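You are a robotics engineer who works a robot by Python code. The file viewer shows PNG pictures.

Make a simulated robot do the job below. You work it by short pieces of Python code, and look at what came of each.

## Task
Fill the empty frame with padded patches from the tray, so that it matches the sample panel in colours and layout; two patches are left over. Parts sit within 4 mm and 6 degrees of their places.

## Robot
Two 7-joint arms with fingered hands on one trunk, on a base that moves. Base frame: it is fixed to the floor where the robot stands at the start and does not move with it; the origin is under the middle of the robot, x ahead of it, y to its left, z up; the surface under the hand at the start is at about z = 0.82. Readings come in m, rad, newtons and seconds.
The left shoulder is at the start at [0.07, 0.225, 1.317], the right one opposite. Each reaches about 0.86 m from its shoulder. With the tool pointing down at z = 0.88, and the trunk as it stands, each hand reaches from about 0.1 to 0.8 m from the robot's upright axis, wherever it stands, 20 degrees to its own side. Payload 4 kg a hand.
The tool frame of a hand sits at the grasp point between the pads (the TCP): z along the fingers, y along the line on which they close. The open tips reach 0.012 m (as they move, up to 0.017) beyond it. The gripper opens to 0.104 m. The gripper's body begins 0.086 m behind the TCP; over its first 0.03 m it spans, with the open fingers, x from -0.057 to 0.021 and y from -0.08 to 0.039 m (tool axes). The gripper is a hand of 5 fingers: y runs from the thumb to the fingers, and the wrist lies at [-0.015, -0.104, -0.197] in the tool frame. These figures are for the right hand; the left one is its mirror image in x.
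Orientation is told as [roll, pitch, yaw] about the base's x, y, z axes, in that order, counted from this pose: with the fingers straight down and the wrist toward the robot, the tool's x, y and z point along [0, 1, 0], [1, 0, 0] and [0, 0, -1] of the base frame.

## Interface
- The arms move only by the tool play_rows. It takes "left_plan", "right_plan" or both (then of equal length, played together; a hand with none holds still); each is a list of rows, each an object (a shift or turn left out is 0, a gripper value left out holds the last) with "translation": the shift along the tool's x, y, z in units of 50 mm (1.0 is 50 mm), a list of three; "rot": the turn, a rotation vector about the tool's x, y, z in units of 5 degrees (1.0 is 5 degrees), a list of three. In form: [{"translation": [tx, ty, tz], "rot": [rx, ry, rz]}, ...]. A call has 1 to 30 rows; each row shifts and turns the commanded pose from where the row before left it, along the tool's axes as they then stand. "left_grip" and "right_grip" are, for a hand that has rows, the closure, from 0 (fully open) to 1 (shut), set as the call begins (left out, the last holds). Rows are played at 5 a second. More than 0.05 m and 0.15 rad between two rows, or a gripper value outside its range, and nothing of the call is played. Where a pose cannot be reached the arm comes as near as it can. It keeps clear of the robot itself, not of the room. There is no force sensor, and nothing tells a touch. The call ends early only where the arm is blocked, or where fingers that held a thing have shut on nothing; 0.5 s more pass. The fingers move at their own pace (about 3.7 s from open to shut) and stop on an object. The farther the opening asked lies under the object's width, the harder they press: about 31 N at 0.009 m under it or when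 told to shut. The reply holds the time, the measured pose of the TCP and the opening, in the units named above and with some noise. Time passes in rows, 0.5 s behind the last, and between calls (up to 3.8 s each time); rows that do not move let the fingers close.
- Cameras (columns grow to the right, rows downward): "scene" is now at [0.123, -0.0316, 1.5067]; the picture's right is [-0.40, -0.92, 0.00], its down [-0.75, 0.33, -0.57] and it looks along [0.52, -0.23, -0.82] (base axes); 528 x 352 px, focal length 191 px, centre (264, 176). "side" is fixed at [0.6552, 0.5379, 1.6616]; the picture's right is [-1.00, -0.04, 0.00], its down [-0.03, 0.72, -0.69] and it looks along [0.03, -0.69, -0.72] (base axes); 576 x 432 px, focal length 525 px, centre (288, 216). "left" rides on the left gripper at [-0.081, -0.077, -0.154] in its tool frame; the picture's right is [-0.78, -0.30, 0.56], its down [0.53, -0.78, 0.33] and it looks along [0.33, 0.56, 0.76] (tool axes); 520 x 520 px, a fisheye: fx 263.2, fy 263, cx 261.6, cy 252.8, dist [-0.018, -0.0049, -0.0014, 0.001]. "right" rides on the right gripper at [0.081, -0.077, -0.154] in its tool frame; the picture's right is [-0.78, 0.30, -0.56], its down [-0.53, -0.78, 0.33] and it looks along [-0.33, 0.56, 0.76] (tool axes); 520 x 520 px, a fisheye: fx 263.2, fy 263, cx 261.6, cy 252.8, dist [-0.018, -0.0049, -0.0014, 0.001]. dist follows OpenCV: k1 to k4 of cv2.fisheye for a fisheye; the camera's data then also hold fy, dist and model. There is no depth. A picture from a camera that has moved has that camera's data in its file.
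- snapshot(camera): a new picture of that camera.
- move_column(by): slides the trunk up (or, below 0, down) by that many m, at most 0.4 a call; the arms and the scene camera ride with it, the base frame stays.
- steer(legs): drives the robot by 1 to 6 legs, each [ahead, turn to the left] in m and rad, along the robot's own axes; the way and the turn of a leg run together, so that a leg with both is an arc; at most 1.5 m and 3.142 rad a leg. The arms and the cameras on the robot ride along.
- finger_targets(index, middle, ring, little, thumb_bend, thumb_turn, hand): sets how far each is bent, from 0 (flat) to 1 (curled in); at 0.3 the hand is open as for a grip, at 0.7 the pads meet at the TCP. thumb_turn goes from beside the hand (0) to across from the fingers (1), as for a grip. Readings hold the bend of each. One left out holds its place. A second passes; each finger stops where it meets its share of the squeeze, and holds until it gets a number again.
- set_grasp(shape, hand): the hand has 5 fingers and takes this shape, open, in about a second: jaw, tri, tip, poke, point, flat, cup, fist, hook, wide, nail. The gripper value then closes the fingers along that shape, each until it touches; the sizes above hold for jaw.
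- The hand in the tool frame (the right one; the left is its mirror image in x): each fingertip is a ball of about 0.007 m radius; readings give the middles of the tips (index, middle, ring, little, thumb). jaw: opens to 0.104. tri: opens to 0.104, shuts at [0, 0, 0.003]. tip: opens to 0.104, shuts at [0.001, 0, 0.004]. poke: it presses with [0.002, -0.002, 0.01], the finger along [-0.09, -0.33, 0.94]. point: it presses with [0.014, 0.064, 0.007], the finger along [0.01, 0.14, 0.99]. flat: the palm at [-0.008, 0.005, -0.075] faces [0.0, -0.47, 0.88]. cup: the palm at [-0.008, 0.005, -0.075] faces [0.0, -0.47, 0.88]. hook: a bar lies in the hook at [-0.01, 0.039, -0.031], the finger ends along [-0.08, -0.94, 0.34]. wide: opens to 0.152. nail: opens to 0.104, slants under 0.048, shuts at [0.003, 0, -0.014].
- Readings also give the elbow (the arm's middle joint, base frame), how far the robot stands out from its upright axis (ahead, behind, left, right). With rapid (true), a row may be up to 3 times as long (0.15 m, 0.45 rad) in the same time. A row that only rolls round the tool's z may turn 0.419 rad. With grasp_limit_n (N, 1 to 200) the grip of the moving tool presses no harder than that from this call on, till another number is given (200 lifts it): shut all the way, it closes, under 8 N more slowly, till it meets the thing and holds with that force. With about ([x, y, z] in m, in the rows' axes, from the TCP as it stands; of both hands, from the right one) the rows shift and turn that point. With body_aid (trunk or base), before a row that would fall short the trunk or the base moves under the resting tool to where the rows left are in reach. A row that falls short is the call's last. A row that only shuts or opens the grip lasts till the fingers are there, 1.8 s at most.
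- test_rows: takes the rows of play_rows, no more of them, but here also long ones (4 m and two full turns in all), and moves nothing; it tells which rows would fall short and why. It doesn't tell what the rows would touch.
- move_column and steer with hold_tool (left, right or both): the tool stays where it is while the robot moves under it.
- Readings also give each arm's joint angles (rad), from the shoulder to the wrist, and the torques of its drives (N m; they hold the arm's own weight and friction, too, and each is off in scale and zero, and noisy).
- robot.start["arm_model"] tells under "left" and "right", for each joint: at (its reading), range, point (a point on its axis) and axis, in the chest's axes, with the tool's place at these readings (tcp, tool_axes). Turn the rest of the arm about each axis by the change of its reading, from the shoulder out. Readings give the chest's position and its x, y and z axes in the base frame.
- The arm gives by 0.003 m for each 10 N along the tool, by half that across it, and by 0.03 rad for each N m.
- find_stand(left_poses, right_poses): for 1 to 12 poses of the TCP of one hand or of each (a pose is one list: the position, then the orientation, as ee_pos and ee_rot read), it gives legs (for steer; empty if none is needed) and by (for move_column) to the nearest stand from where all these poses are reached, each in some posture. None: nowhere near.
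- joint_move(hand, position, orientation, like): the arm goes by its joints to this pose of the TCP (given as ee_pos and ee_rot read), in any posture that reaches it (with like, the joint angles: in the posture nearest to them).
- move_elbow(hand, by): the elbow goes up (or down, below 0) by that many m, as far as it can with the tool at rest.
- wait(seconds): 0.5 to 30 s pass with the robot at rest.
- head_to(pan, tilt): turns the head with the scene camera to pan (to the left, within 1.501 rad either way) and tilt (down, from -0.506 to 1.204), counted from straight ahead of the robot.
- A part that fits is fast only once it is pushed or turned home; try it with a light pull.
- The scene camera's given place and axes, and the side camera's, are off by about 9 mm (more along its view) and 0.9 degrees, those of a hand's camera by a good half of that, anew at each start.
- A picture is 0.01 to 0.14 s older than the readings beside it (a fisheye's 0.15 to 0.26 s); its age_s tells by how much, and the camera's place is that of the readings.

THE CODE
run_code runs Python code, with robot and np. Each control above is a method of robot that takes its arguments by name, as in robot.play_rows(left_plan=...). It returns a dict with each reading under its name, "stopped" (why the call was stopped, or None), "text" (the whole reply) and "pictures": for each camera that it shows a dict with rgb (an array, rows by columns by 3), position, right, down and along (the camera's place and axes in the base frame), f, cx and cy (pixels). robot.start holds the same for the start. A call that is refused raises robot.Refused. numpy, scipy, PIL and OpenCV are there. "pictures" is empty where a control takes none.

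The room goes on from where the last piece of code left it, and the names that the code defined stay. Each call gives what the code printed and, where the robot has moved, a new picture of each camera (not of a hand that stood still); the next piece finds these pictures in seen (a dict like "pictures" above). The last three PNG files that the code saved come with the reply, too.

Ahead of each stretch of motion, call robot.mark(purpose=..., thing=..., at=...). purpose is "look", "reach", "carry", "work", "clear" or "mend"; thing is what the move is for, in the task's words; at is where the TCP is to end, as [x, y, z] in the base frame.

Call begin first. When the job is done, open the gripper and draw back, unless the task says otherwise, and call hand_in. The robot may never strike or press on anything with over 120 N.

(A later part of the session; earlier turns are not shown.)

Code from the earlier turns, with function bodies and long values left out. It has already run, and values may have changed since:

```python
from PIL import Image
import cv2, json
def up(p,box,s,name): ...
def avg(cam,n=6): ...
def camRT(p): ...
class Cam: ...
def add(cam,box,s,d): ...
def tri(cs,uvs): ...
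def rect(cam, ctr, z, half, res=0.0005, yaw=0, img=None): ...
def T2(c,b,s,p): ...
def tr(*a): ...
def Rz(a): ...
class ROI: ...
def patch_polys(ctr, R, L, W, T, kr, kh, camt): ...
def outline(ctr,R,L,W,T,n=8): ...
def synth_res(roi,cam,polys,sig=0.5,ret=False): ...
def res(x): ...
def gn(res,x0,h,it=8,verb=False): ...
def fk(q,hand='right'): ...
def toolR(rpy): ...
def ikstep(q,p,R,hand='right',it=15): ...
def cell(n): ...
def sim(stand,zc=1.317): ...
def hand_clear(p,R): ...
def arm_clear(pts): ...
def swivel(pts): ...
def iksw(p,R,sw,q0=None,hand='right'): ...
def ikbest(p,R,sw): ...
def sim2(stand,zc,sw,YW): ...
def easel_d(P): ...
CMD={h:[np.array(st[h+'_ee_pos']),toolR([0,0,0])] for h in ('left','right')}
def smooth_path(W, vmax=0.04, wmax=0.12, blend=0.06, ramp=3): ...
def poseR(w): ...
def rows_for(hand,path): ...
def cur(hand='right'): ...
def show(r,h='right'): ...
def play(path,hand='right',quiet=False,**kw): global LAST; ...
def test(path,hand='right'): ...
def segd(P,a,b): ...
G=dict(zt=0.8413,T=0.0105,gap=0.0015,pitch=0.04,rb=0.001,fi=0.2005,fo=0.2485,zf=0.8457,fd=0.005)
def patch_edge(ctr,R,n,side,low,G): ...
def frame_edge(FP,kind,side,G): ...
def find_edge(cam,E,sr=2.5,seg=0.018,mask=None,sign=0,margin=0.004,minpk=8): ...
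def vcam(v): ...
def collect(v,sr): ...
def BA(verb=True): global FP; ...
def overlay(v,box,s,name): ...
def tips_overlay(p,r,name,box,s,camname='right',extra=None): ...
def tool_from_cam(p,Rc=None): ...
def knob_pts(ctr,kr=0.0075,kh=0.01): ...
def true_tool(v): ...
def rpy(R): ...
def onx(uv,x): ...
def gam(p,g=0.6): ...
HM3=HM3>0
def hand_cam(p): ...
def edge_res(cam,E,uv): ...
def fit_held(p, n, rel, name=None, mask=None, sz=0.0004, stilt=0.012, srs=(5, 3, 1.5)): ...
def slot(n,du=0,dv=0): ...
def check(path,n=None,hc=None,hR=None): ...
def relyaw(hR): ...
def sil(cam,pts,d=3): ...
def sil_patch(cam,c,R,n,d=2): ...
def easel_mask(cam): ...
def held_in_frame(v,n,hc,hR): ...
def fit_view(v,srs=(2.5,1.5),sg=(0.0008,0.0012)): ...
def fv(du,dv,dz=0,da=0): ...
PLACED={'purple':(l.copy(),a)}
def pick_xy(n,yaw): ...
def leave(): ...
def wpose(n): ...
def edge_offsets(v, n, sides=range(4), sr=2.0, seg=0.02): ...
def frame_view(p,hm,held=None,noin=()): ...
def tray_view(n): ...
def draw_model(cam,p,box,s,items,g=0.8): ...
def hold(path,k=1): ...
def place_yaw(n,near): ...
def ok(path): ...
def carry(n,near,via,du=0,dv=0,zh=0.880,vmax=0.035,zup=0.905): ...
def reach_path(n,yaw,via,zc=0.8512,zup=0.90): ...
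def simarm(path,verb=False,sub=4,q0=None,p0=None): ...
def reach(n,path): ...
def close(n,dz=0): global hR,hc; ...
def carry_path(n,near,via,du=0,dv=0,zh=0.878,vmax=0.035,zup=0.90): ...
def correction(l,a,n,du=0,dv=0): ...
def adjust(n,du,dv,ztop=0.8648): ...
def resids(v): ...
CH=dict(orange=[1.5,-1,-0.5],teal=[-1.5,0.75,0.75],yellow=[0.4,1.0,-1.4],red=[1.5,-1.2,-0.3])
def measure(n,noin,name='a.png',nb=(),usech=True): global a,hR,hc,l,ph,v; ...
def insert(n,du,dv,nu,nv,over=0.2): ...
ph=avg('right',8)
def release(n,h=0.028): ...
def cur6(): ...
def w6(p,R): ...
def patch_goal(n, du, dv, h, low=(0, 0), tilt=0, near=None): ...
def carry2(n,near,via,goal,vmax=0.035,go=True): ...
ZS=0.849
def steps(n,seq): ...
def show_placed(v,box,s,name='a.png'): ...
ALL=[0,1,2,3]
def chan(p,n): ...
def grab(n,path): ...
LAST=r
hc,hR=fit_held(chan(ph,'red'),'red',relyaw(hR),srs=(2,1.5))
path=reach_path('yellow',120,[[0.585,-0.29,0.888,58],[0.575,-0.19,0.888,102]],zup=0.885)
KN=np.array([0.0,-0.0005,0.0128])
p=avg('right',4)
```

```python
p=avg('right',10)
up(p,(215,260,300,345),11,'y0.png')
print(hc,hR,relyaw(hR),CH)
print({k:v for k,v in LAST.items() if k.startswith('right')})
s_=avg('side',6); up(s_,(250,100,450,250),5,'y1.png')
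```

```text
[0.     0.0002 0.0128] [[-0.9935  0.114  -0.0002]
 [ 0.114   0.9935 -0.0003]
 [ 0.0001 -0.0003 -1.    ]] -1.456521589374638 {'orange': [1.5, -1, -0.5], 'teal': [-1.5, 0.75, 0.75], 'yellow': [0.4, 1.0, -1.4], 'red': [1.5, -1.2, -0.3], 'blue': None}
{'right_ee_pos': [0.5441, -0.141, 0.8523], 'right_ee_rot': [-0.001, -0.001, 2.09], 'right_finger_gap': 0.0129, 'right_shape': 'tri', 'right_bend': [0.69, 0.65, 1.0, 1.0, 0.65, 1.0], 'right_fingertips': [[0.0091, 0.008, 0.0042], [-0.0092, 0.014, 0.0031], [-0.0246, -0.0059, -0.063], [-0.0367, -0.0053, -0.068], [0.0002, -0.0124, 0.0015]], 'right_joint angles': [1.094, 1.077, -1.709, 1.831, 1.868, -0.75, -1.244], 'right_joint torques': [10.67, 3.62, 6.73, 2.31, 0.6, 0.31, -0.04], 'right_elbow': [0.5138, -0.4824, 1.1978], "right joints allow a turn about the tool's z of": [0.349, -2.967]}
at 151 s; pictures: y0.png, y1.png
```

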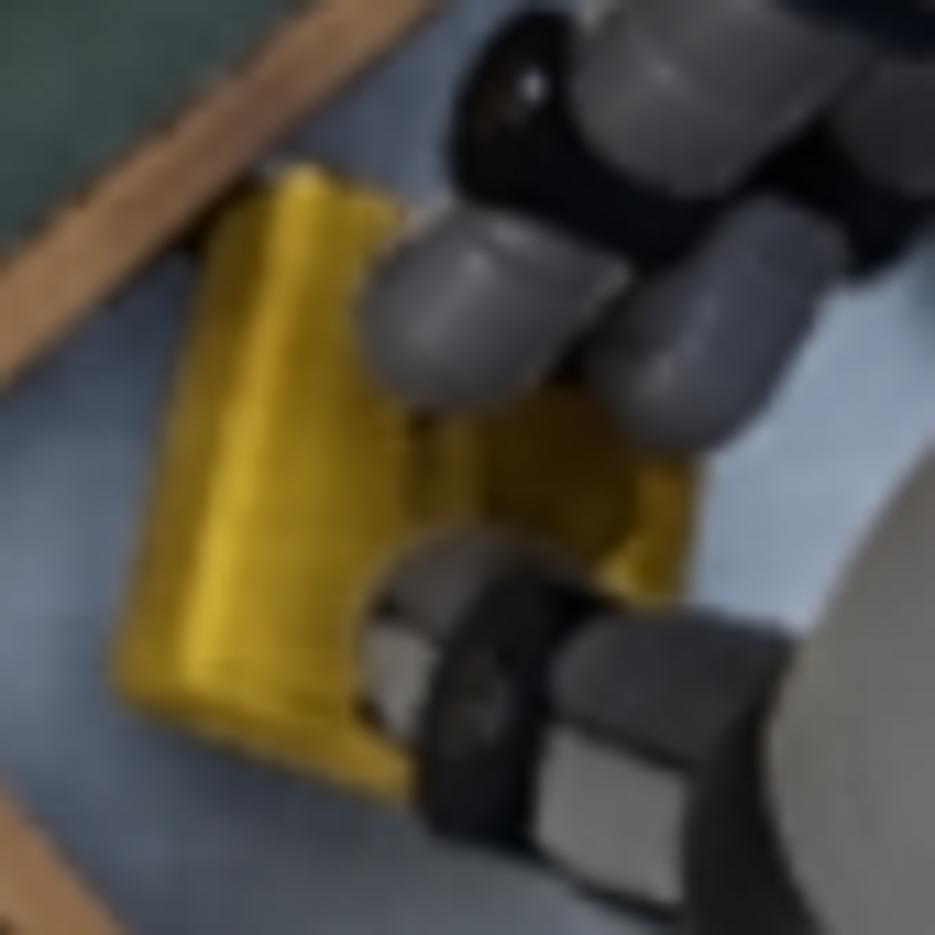

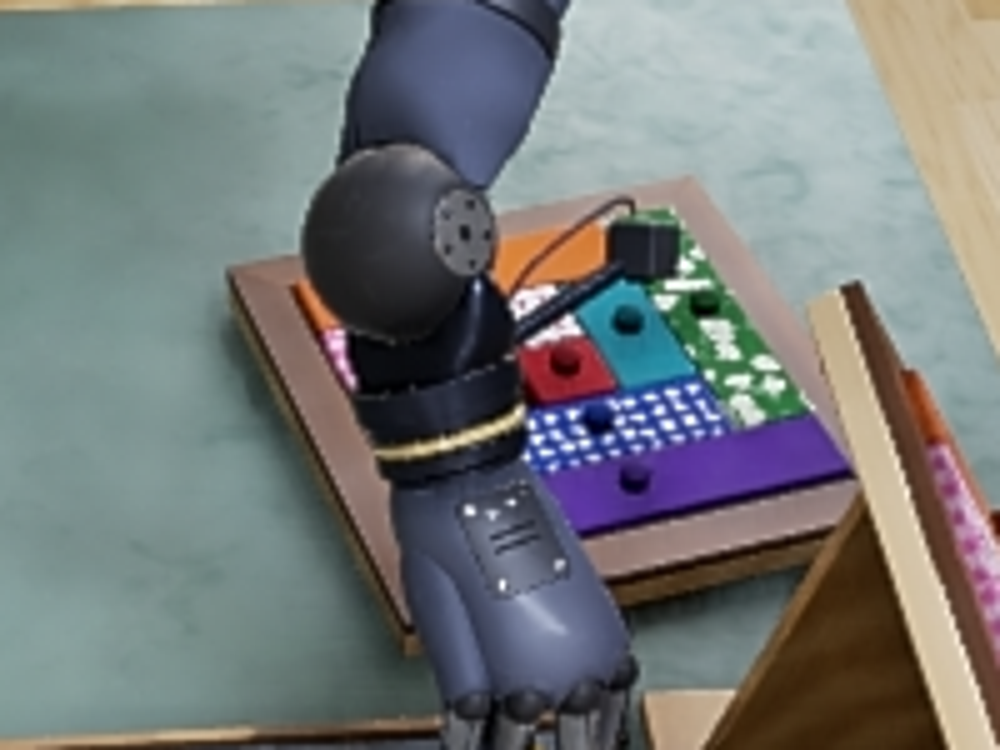

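```python
def draw_held(p,n,hc,hR,box,s,name):
    cam=hand_cam(p)
    im=cv2.resize(p['rgbf'][box[1]:box[3],box[0]:box[2]].clip(0,255).astype(np.uint8),None,fx=s,fy=s,interpolation=cv2.INTER_CUBIC)
    def pl(P,col):
        uv=(cam.proj(P)-box[:2])*s;cv2.polylines(im,[np.round(uv).astype(np.int32)],True,col,1,cv2.LINE_AA)
    h=(G['pitch']-G['gap'])/2
    sq=np.array([[h,h,0],[h,-h,0],[-h,-h,0],[-h,h,0]])
    pl(hc+sq@hR.T,(255,0,0));pl(hc+(sq-[0,0,G['T']])@hR.T,(0,255,255))
    t=np.linspace(0,2*np.pi,40);ci=np.c_[np.cos(t),np.sin(t),0*t]*0.00725
    pl(hc+ci@hR.T,(255,0,255));pl(hc+(ci+[0,0,0.009])@hR.T,(0,255,0))
    m=cv2.resize(HM3[box[1]:box[3],box[0]:box[2]].astype(np.uint8),None,fx=s,fy=s,interpolation=cv2.INTER_NEAREST)
    cs,_=cv2.findContours(m,cv2.RETR_LIST,cv2.CHAIN_APPROX_SIMPLE);cv2.drawContours(im,cs,-1,(255,255,255),1)
    Image.fromarray(im).save(name)
from PIL import Image
KN0=KN.copy()
KN=np.array([-0.002,0,0.0128])
rel0=relyaw(hR)
draw_held(p,'yellow',hc,hR,(215,260,300,345),11,'y0.png')
h2,R2=fit_held(chan(p,'yellow'),'yellow',rel0,None,srs=(5,3,2),stilt=0.05,sz=0.001)
draw_held(p,'yellow',h2,R2,(215,260,300,345),11,'y1.png')
print(G)
```

```text
held yellow at mm [-2.5583  0.9483 12.4434] tilt,yaw deg [-0.3114 -0.0993  2.3561] pts [(2, 4), (3, 2)] med 0.06 max 0.12
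{'zt': np.float64(0.8386376620287198), 'T': np.float64(0.01361255557347729), 'gap': np.float64(0.0005885289517742529), 'pitch': np.float64(0.03992327125853607), 'rb': np.float64(0.0026192854980244505), 'fi': np.float64(0.20096792850319872), 'fo': np.float64(0.25131835318725304), 'zf': np.float64(0.8417928557894243), 'fd': np.float64(0.007182482591829418)}
at 151 s; pictures: y0.png, y1.png
```

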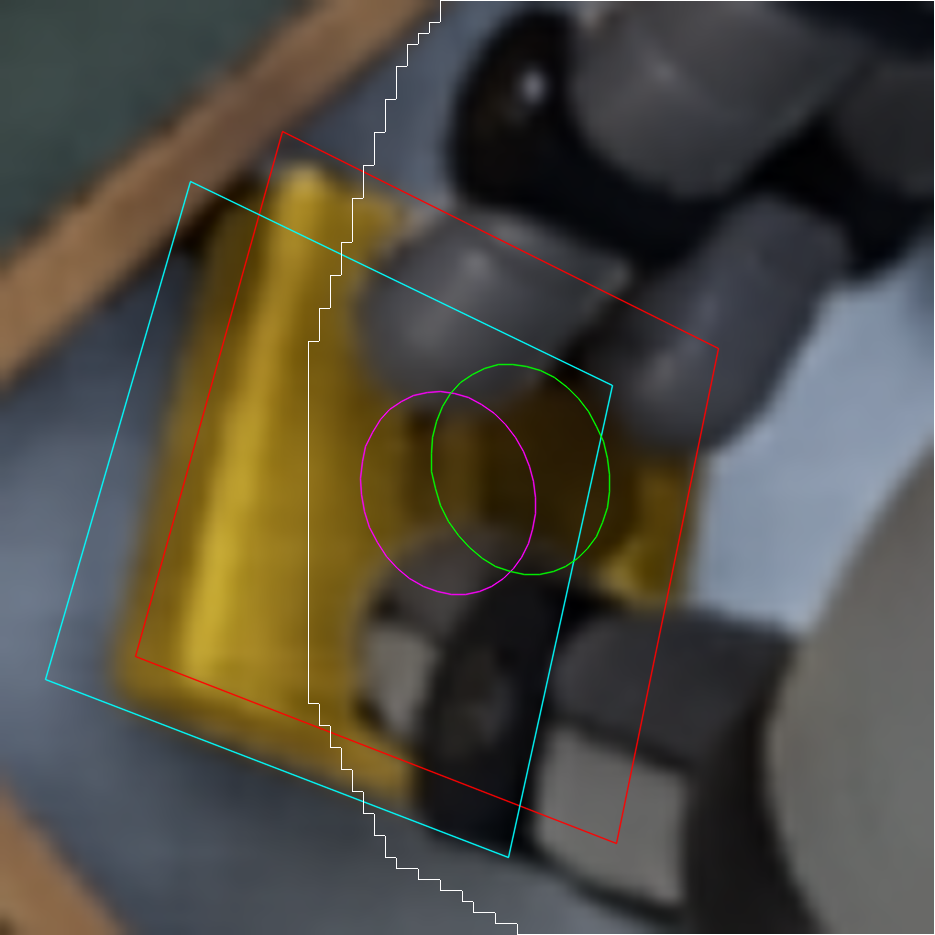

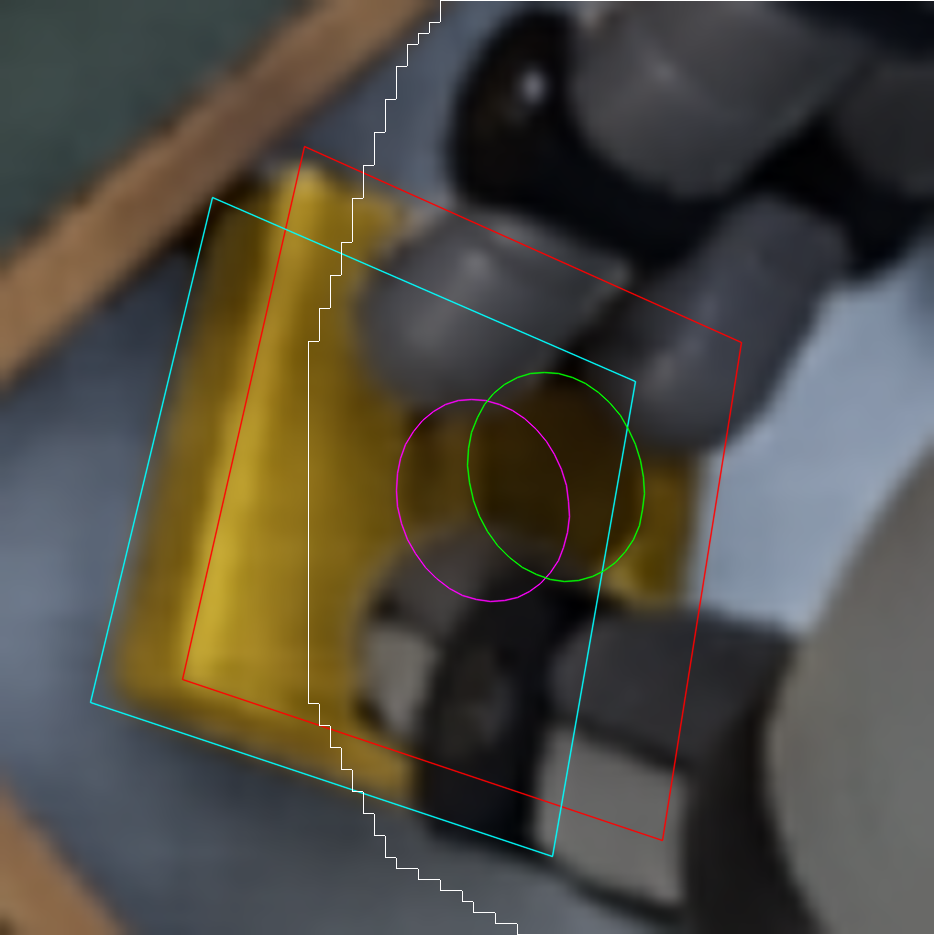

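```python
hc,hR=h2,R2;KN=np.array([-0.0024,0.0008,0.0127])
s=slot('yellow');robot.mark(purpose='carry',thing='yellow patch',at=[s[0],s[1],0.862])
c=cur()
r=play([c+[0,0,z,0] for z in (0.003,0.010,0.020,0.030,0.030)])
print(r['right_fingertips'],r['right_finger_gap'])
p=avg('right',6)
hc,hR=fit_held(chan(p,'yellow'),'yellow',relyaw(hR),None,srs=(4,3,2),stilt=0.03,sz=0.0007)
draw_held(p,'yellow',hc,hR,(215,260,300,345),11,'y1.png')
```

```text
t 152.4 stop None pos [0.5446, -0.1413, 0.8819] rot [ -0.06  -0.06 119.75] gap 0.0098 q [ 65  64 -96 108 107 -46 -68] elbow [0.5093, -0.4898, 1.2063] chest [0.1038, -0.1087, 1.2777]
  err mm [-0.3666  0.4865  0.7   ]
[[0.0087, 0.0065, 0.0026], [-0.0083, 0.0124, 0.0032], [-0.0247, -0.004, -0.0659], [-0.037, -0.0062, -0.0698], [0.001, -0.0105, 0.0023]] 0.0098
held yellow at mm [-2.6647  0.0549 12.7002] tilt,yaw deg [-0.1988  0.0169 -0.463 ] pts [(2, 4), (3, 2)] med 0.04 max 0.29
at 152 s; pictures: scene, right, side, y1.png
```

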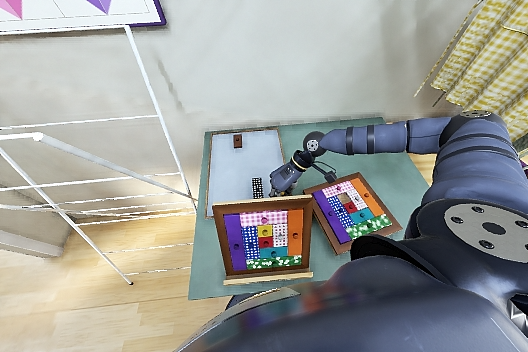

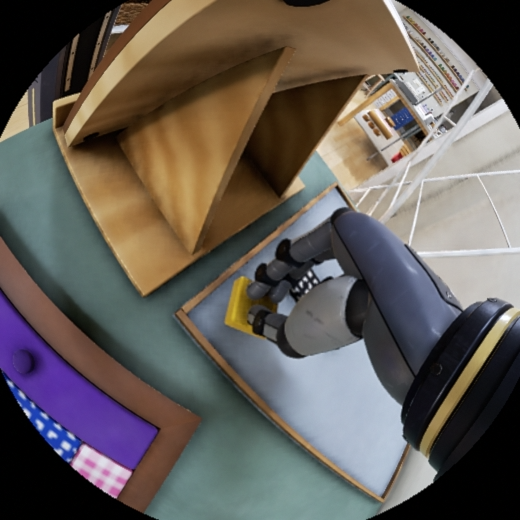

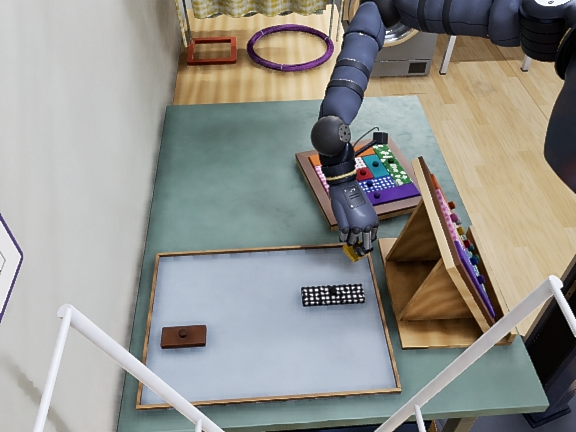

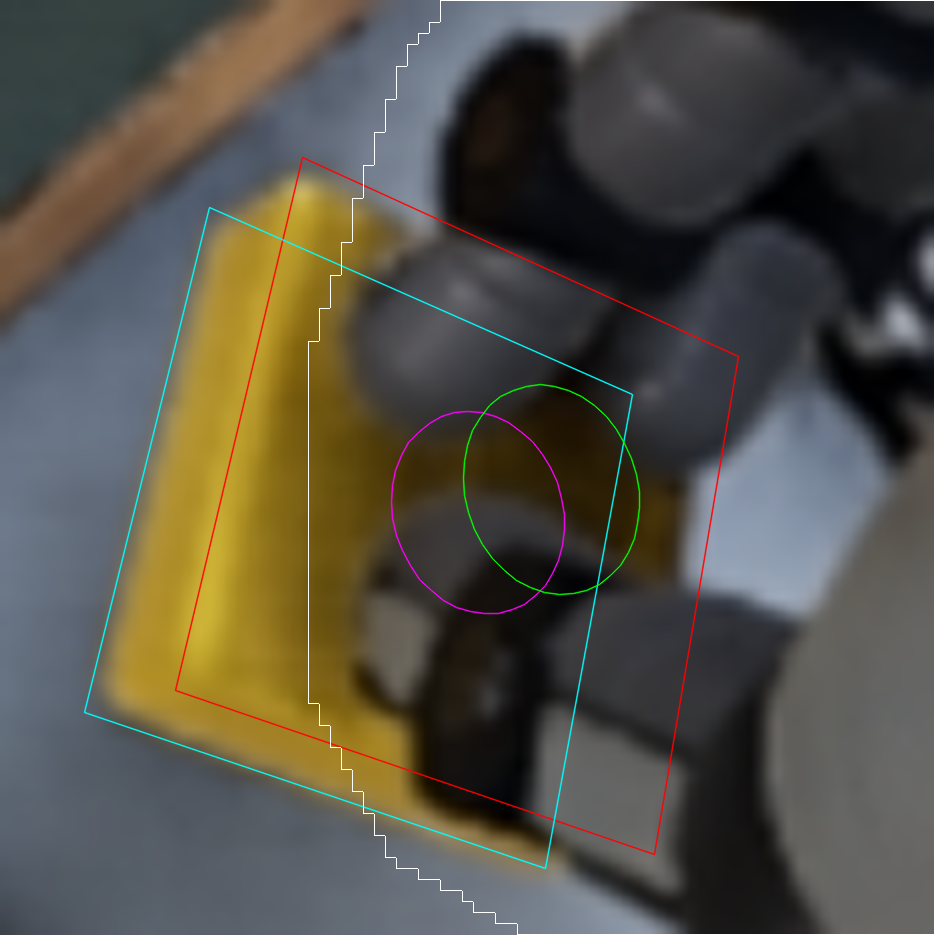

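```python
KN=np.array([-0.0026,0.0,0.0127])
n='yellow';goal=(1.0,-1.0,19.5,(-1,1),8)
e=w6(*patch_goal(n,*goal,near=102));c=cur6();Z=lambda z:np.array([0,0,z,0,0,0])
top=c.copy();top[2]=0.905;top[:2]+=[0.003,-0.010];e2=e.copy();e2[2]=0.903
path=smooth_path([c,top,[0.575,-0.24,0.905,np.radians(112),0,0],e2,e+Z(0.001)],vmax=0.035,blend=0.05)
path=np.r_[path,[e,e,e]];check(path,n,hc,hR);simarm(path,p0=cur6())
print(len(path),np.c_[path[:,:3],np.degrees(path[:,3:])].round(3))
print(min(hand_clear(w[:3],poseR(w)) for w in path), ok(path))
```

```text
rows 14 hand-easel 0.031 at row 0 patch-easel 0.037
arm-easel 0.096 end q [  60.   98. -101.  111.  122.  -37.  -96.] swivel 121.0 emax 0.0001 max step 5.0
14 [[  0.546  -0.145   0.888 120.      0.      0.   ]
 [  0.549  -0.156   0.9   119.447   0.      0.   ]
 [  0.557  -0.183   0.905 117.189   0.      0.   ]
 [  0.566  -0.213   0.905 114.461  -0.081   0.057]
 [  0.57   -0.244   0.905 111.718  -0.652   0.462]
 [  0.568  -0.276   0.904 109.049  -1.783   1.265]
 [  0.563  -0.307   0.904 106.48   -3.299   2.34 ]
 [  0.557  -0.338   0.903 103.917  -4.831   3.426]
 [  0.553  -0.363   0.899 101.815  -6.088   4.318]
 [  0.551  -0.37    0.887 101.249  -6.426   4.557]
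 [  0.551  -0.37    0.882 101.249  -6.426   4.557]
 [  0.551  -0.37    0.881 101.249  -6.426   4.557]
 [  0.551  -0.37    0.881 101.249  -6.426   4.557]
 [  0.551  -0.37    0.881 101.249  -6.426   4.557]]
every row is in reach
0.031304272412154624 True
at 152 s; pictures: scene, side
```

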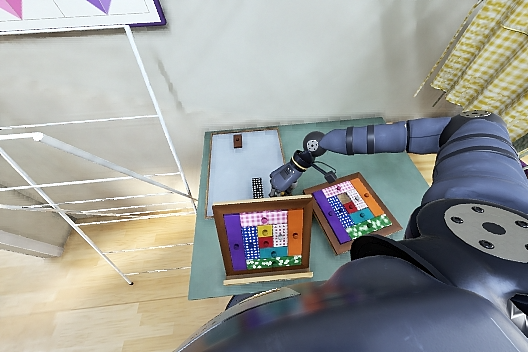

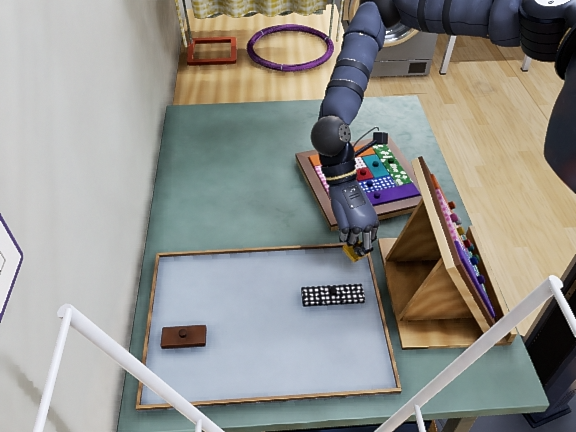

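```python
r=play(path);print(r['right_joint torques'],r['right_fingertips'])
measure('yellow',ALL)
draw_held(ph,'yellow',hc,hR,(205,250,310,355),9,'y1.png')
up(gam(ph,0.8),(130,190,360,420),4,'y2.png')
```

```text
t 155.3 stop None pos [0.5513, -0.3696, 0.8819] rot [ -6.19   4.76 101.13] gap 0.0097 q [ 58  98 -99 111 122 -37 -95] elbow [0.3694, -0.5981, 1.288] chest [0.1039, -0.1089, 1.2772]
  err mm [0.0181 0.5835 1.2448]
[4.0, 7.45, 6.16, 1.39, 0.44, 0.1, 0.03] [[0.0087, 0.0065, 0.0026], [-0.0083, 0.0124, 0.0032], [-0.0247, -0.004, -0.0659], [-0.037, -0.0062, -0.0698], [0.001, -0.0105, 0.0023]]
held yellow at mm [-2.4851 -0.1453 12.7105] tilt,yaw deg [-0.0219  0.0219 -1.4553] pts [(2, 4), (3, 2)] med 0.07 max 0.14
held yellow at mm [-2.5471 -0.5423 12.7155] tilt,yaw deg [-0.0385  0.0179  0.1832] pts [(2, 4), (3, 2)] med 0.05 max 0.17
view n 41 med 0.04 d [-2.2  -0.09 -0.4  -0.47 -0.81 -0.85]
yellow in frame u,v mm [37.3   0.26] off slot [-2.62  0.26] top z 0.8693 yaw -1.03 up [-5.39  5.68]
at 155 s; pictures: scene, right, side, a.png, y1.png, y2.png
```

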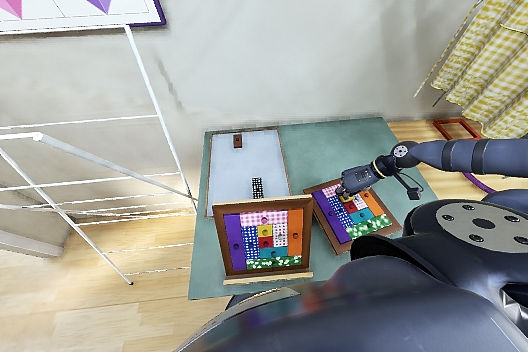

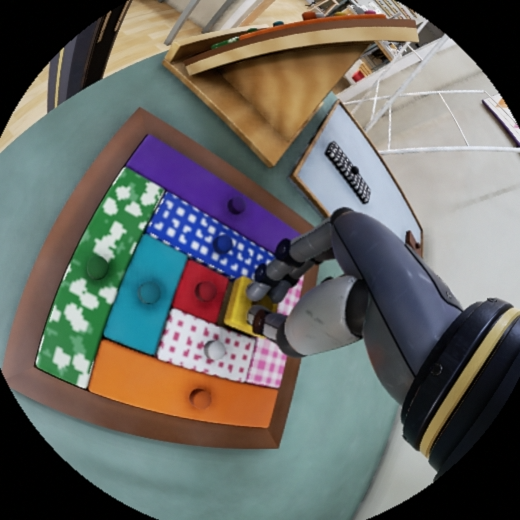

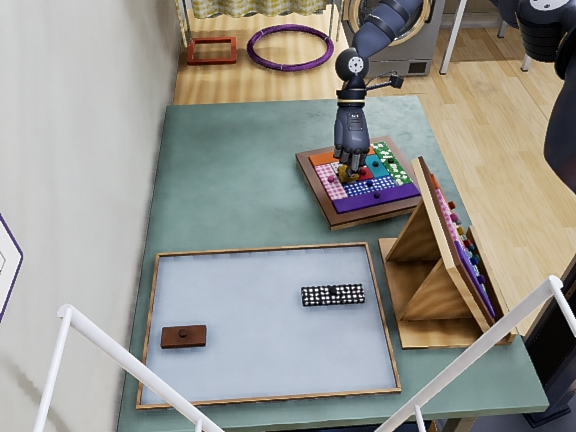

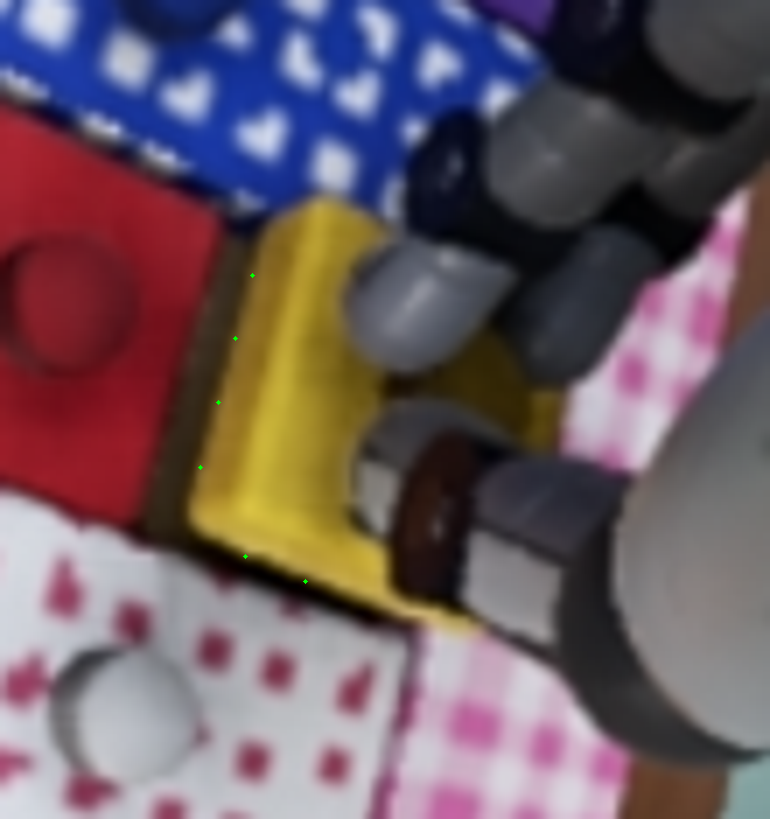

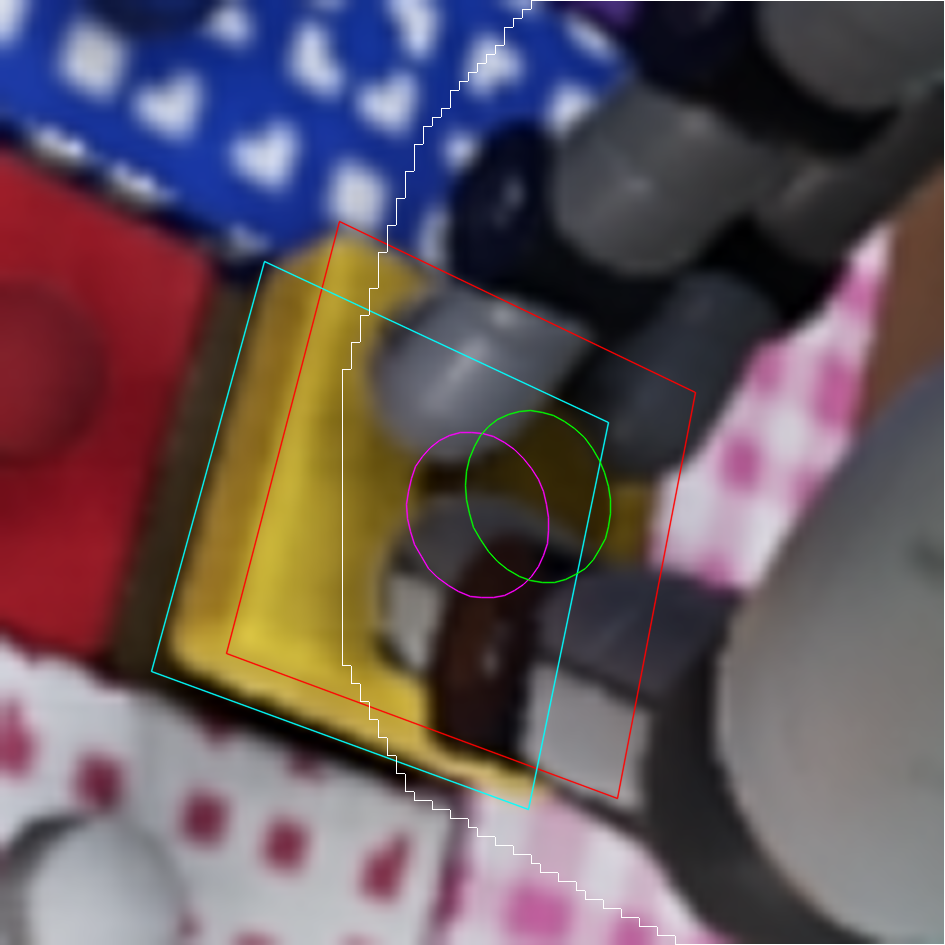

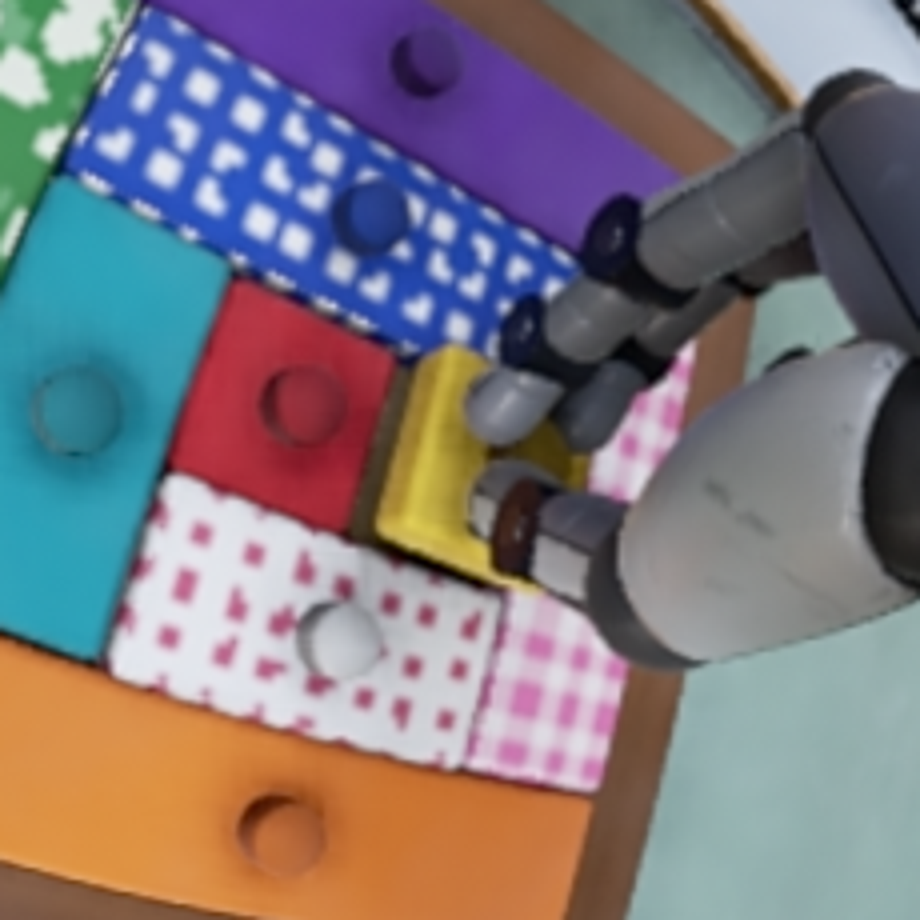

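```python
hc[1]=-0.00035
lo=(-1,1)
r=steps('yellow',[(0.4,-0.6,17,lo,8),(0.0,-0.3,14.5,lo,7.5),(-0.3,0.0,12,lo,6),(-0.4,0.1,9.5,lo,4),(-0.5,0.15,8,lo,2.5),(-0.5,0.15,8,lo,2.5),(-0.5,0.15,8,lo,2.5)])
measure('yellow',ALL)
up(gam(ph,0.8),(130,190,360,420),4,'y2.png')
```

```text
t 156.8 stop None pos [0.5537, -0.3702, 0.871] rot [ -2.23   1.49 102.79] gap 0.0097 q [  58   94 -100  105  130  -42 -102] elbow [0.3857, -0.5925, 1.2745] chest [0.1037, -0.1089, 1.2772]
  err mm [-0.1513 -0.1099  2.3388]
[4.24, 7.23, 6.23, 1.51, 0.51, 0.01, 0.05] [[0.0087, 0.0065, 0.0026], [-0.0083, 0.0124, 0.0032], [-0.0247, -0.004, -0.0659], [-0.037, -0.0062, -0.0698], [0.001, -0.0105, 0.0023]]
held yellow at mm [-2.5198  0.0273 12.7044] tilt,yaw deg [-0.0362  0.0225  0.6118] pts [(2, 4), (3, 2)] med 0.16 max 0.28
held yellow at mm [-2.6125 -0.273  12.7054] tilt,yaw deg [-0.0418  0.0216 -0.0441] pts [(2, 4), (3, 2)] med 0.05 max 0.22
view n 40 med 0.04 d [-0.71 -0.51 -0.37 -0.36  0.13  1.32]
yellow in frame u,v mm [39.06  0.64] off slot [-0.87  0.64] top z 0.8565 yaw 0.65 up [-2.05  1.84]
at 157 s; pictures: scene, right, side, a.png, y2.png
```

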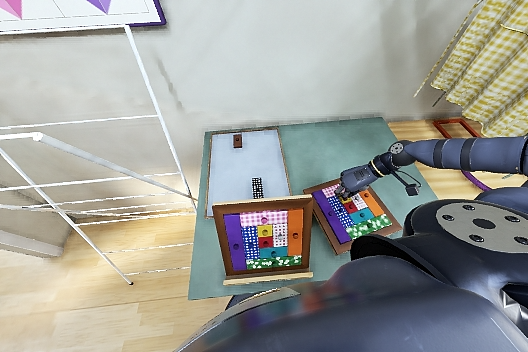

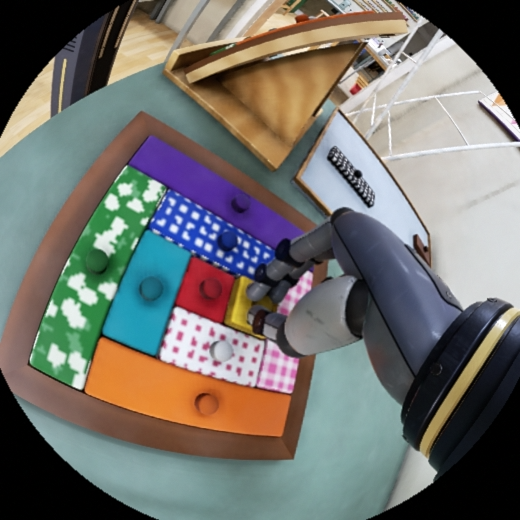

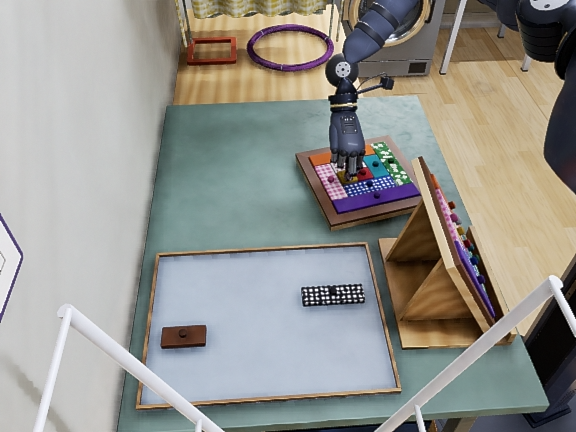

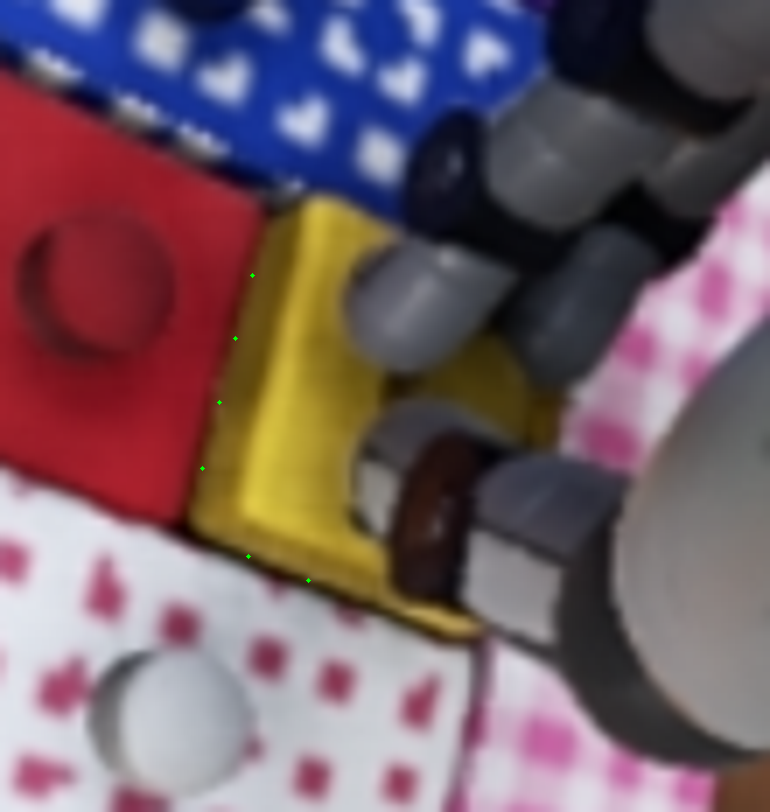

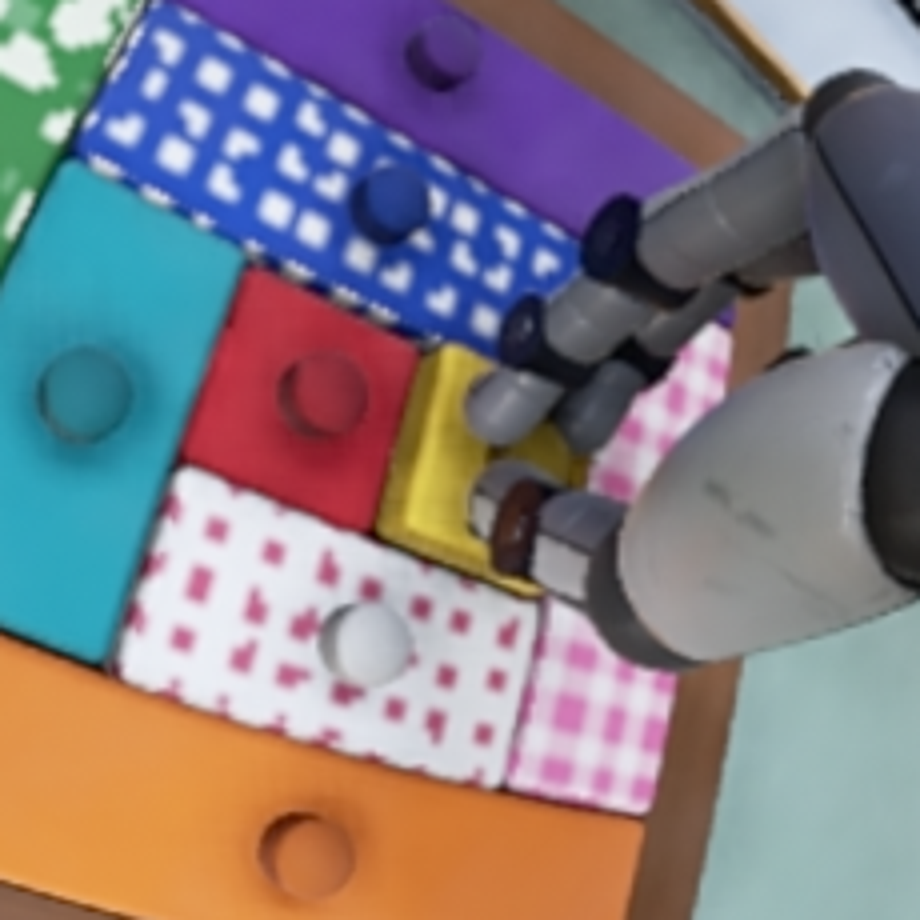

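```python
r=steps('yellow',[(-0.6,0.3,5,lo,1.0),(-0.6,0.25,2.2,lo,0),(-0.6,0.25,-0.3,lo,0),(-0.6,0.25,-0.3,lo,0),(-0.6,0.25,-0.3,lo,0)])
ph=avg('right',6)
v=frame_view(ph,HM3,(hc,hR,'yellow'),noin=ALL);l,a=held_in_frame(v,'yellow',hc,hR)
up(gam(ph,0.8),(130,190,360,420),4,'y2.png')
print(PLACED)
```

```text
t 157.9 stop None pos [0.5539, -0.3703, 0.8626] rot [  0.17  -0.29 102.27] gap 0.0097 q [  58   92 -101  101  134  -45 -104] elbow [0.3947, -0.5853, 1.2674] chest [0.1038, -0.109, 1.2772]
  err mm [-0.8954  0.2614  1.6267]
[4.89, 7.19, 6.11, 1.29, 0.57, -0.04, 0.01] [[0.0089, 0.0053, 0.0026], [-0.0083, 0.0124, 0.0032], [-0.0247, -0.004, -0.0659], [-0.037, -0.0062, -0.0698], [0.0016, -0.0118, 0.0023]]
view n 39 med 0.05 d [-1.35 -0.48 -1.33 -0.35 -0.67  0.56]
yellow in frame u,v mm [39.45 -0.11] off slot [-0.48 -0.11] top z 0.8494 yaw 0.11 up [ 0.11 -0.27]
{'purple': (array([-0.0005,  0.08  ,  0.8482]), 0.0), 'green': (array([-0.0806, -0.0202,  0.849 ]), 0.0), 'orange': (array([ 0.0192, -0.0803,  0.849 ]), 0.0), 'pink': (array([0.0802, 0.0005, 0.849 ]), 0.0), 'blue': (array([0.0003, 0.0404, 0.849 ]), 0.0), 'teal': (array([-0.0412, -0.0192,  0.849 ]), 0.0), 'white': (array([ 0.0196, -0.0402,  0.849 ]), 0.0), 'red': (array([-0.0012,  0.0001,  0.849 ]), 0.0)}
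at 158 s; pictures: scene, right, side, y2.png
```

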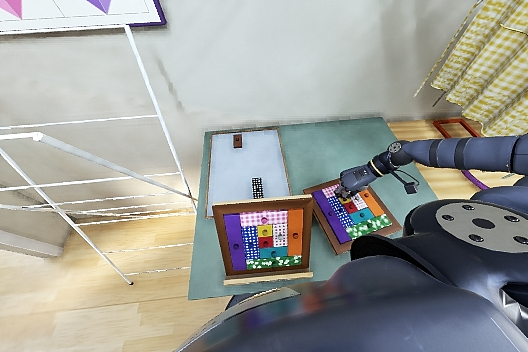

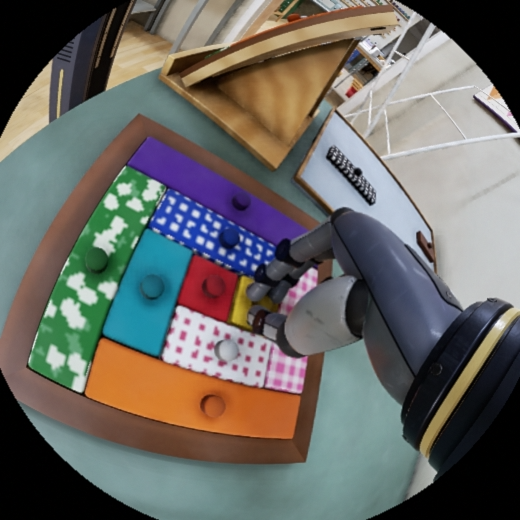

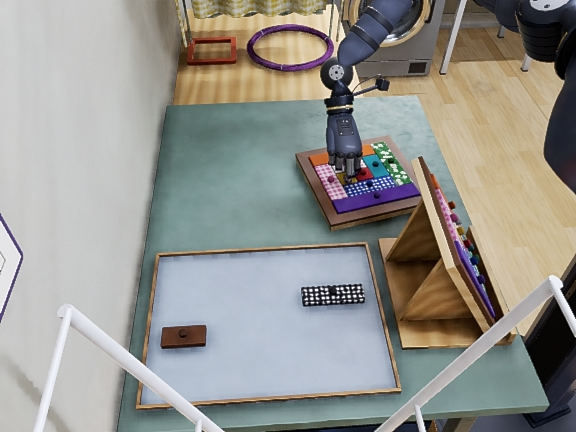

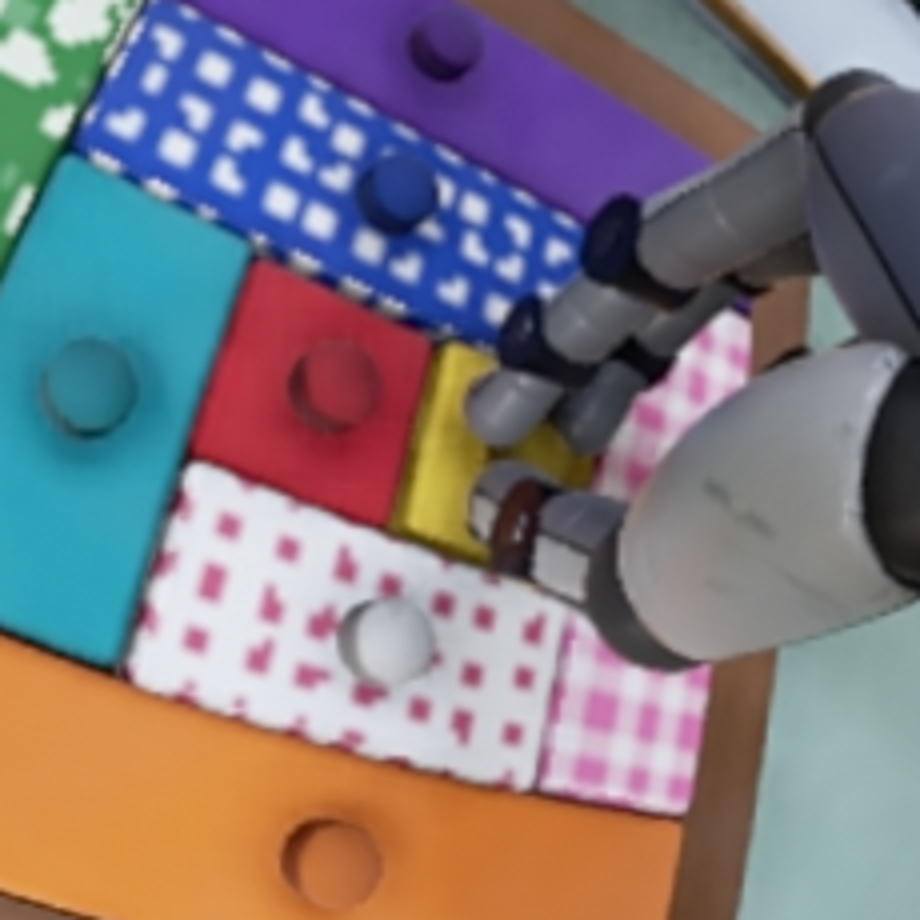

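```python
PLACED['yellow']=(np.array([l[0],l[1],0.849]),0.0)
r=release('yellow')
ph=avg('right',8)
up(gam(ph,0.85),(0,110,360,470),3,'y2.png')
```

```text
t 159.8 stop None pos [0.5563, -0.3702, 0.8933] rot [  0.06  -0.29 102.27] gap 0.0283 q [  59   96  -98  104  131  -48 -100] elbow [0.3788, -0.5933, 1.2802] chest [0.1038, -0.1089, 1.2772]
  err mm [1.5046 0.3614 1.3267]
at 160 s; pictures: scene, right, side, y2.png
```

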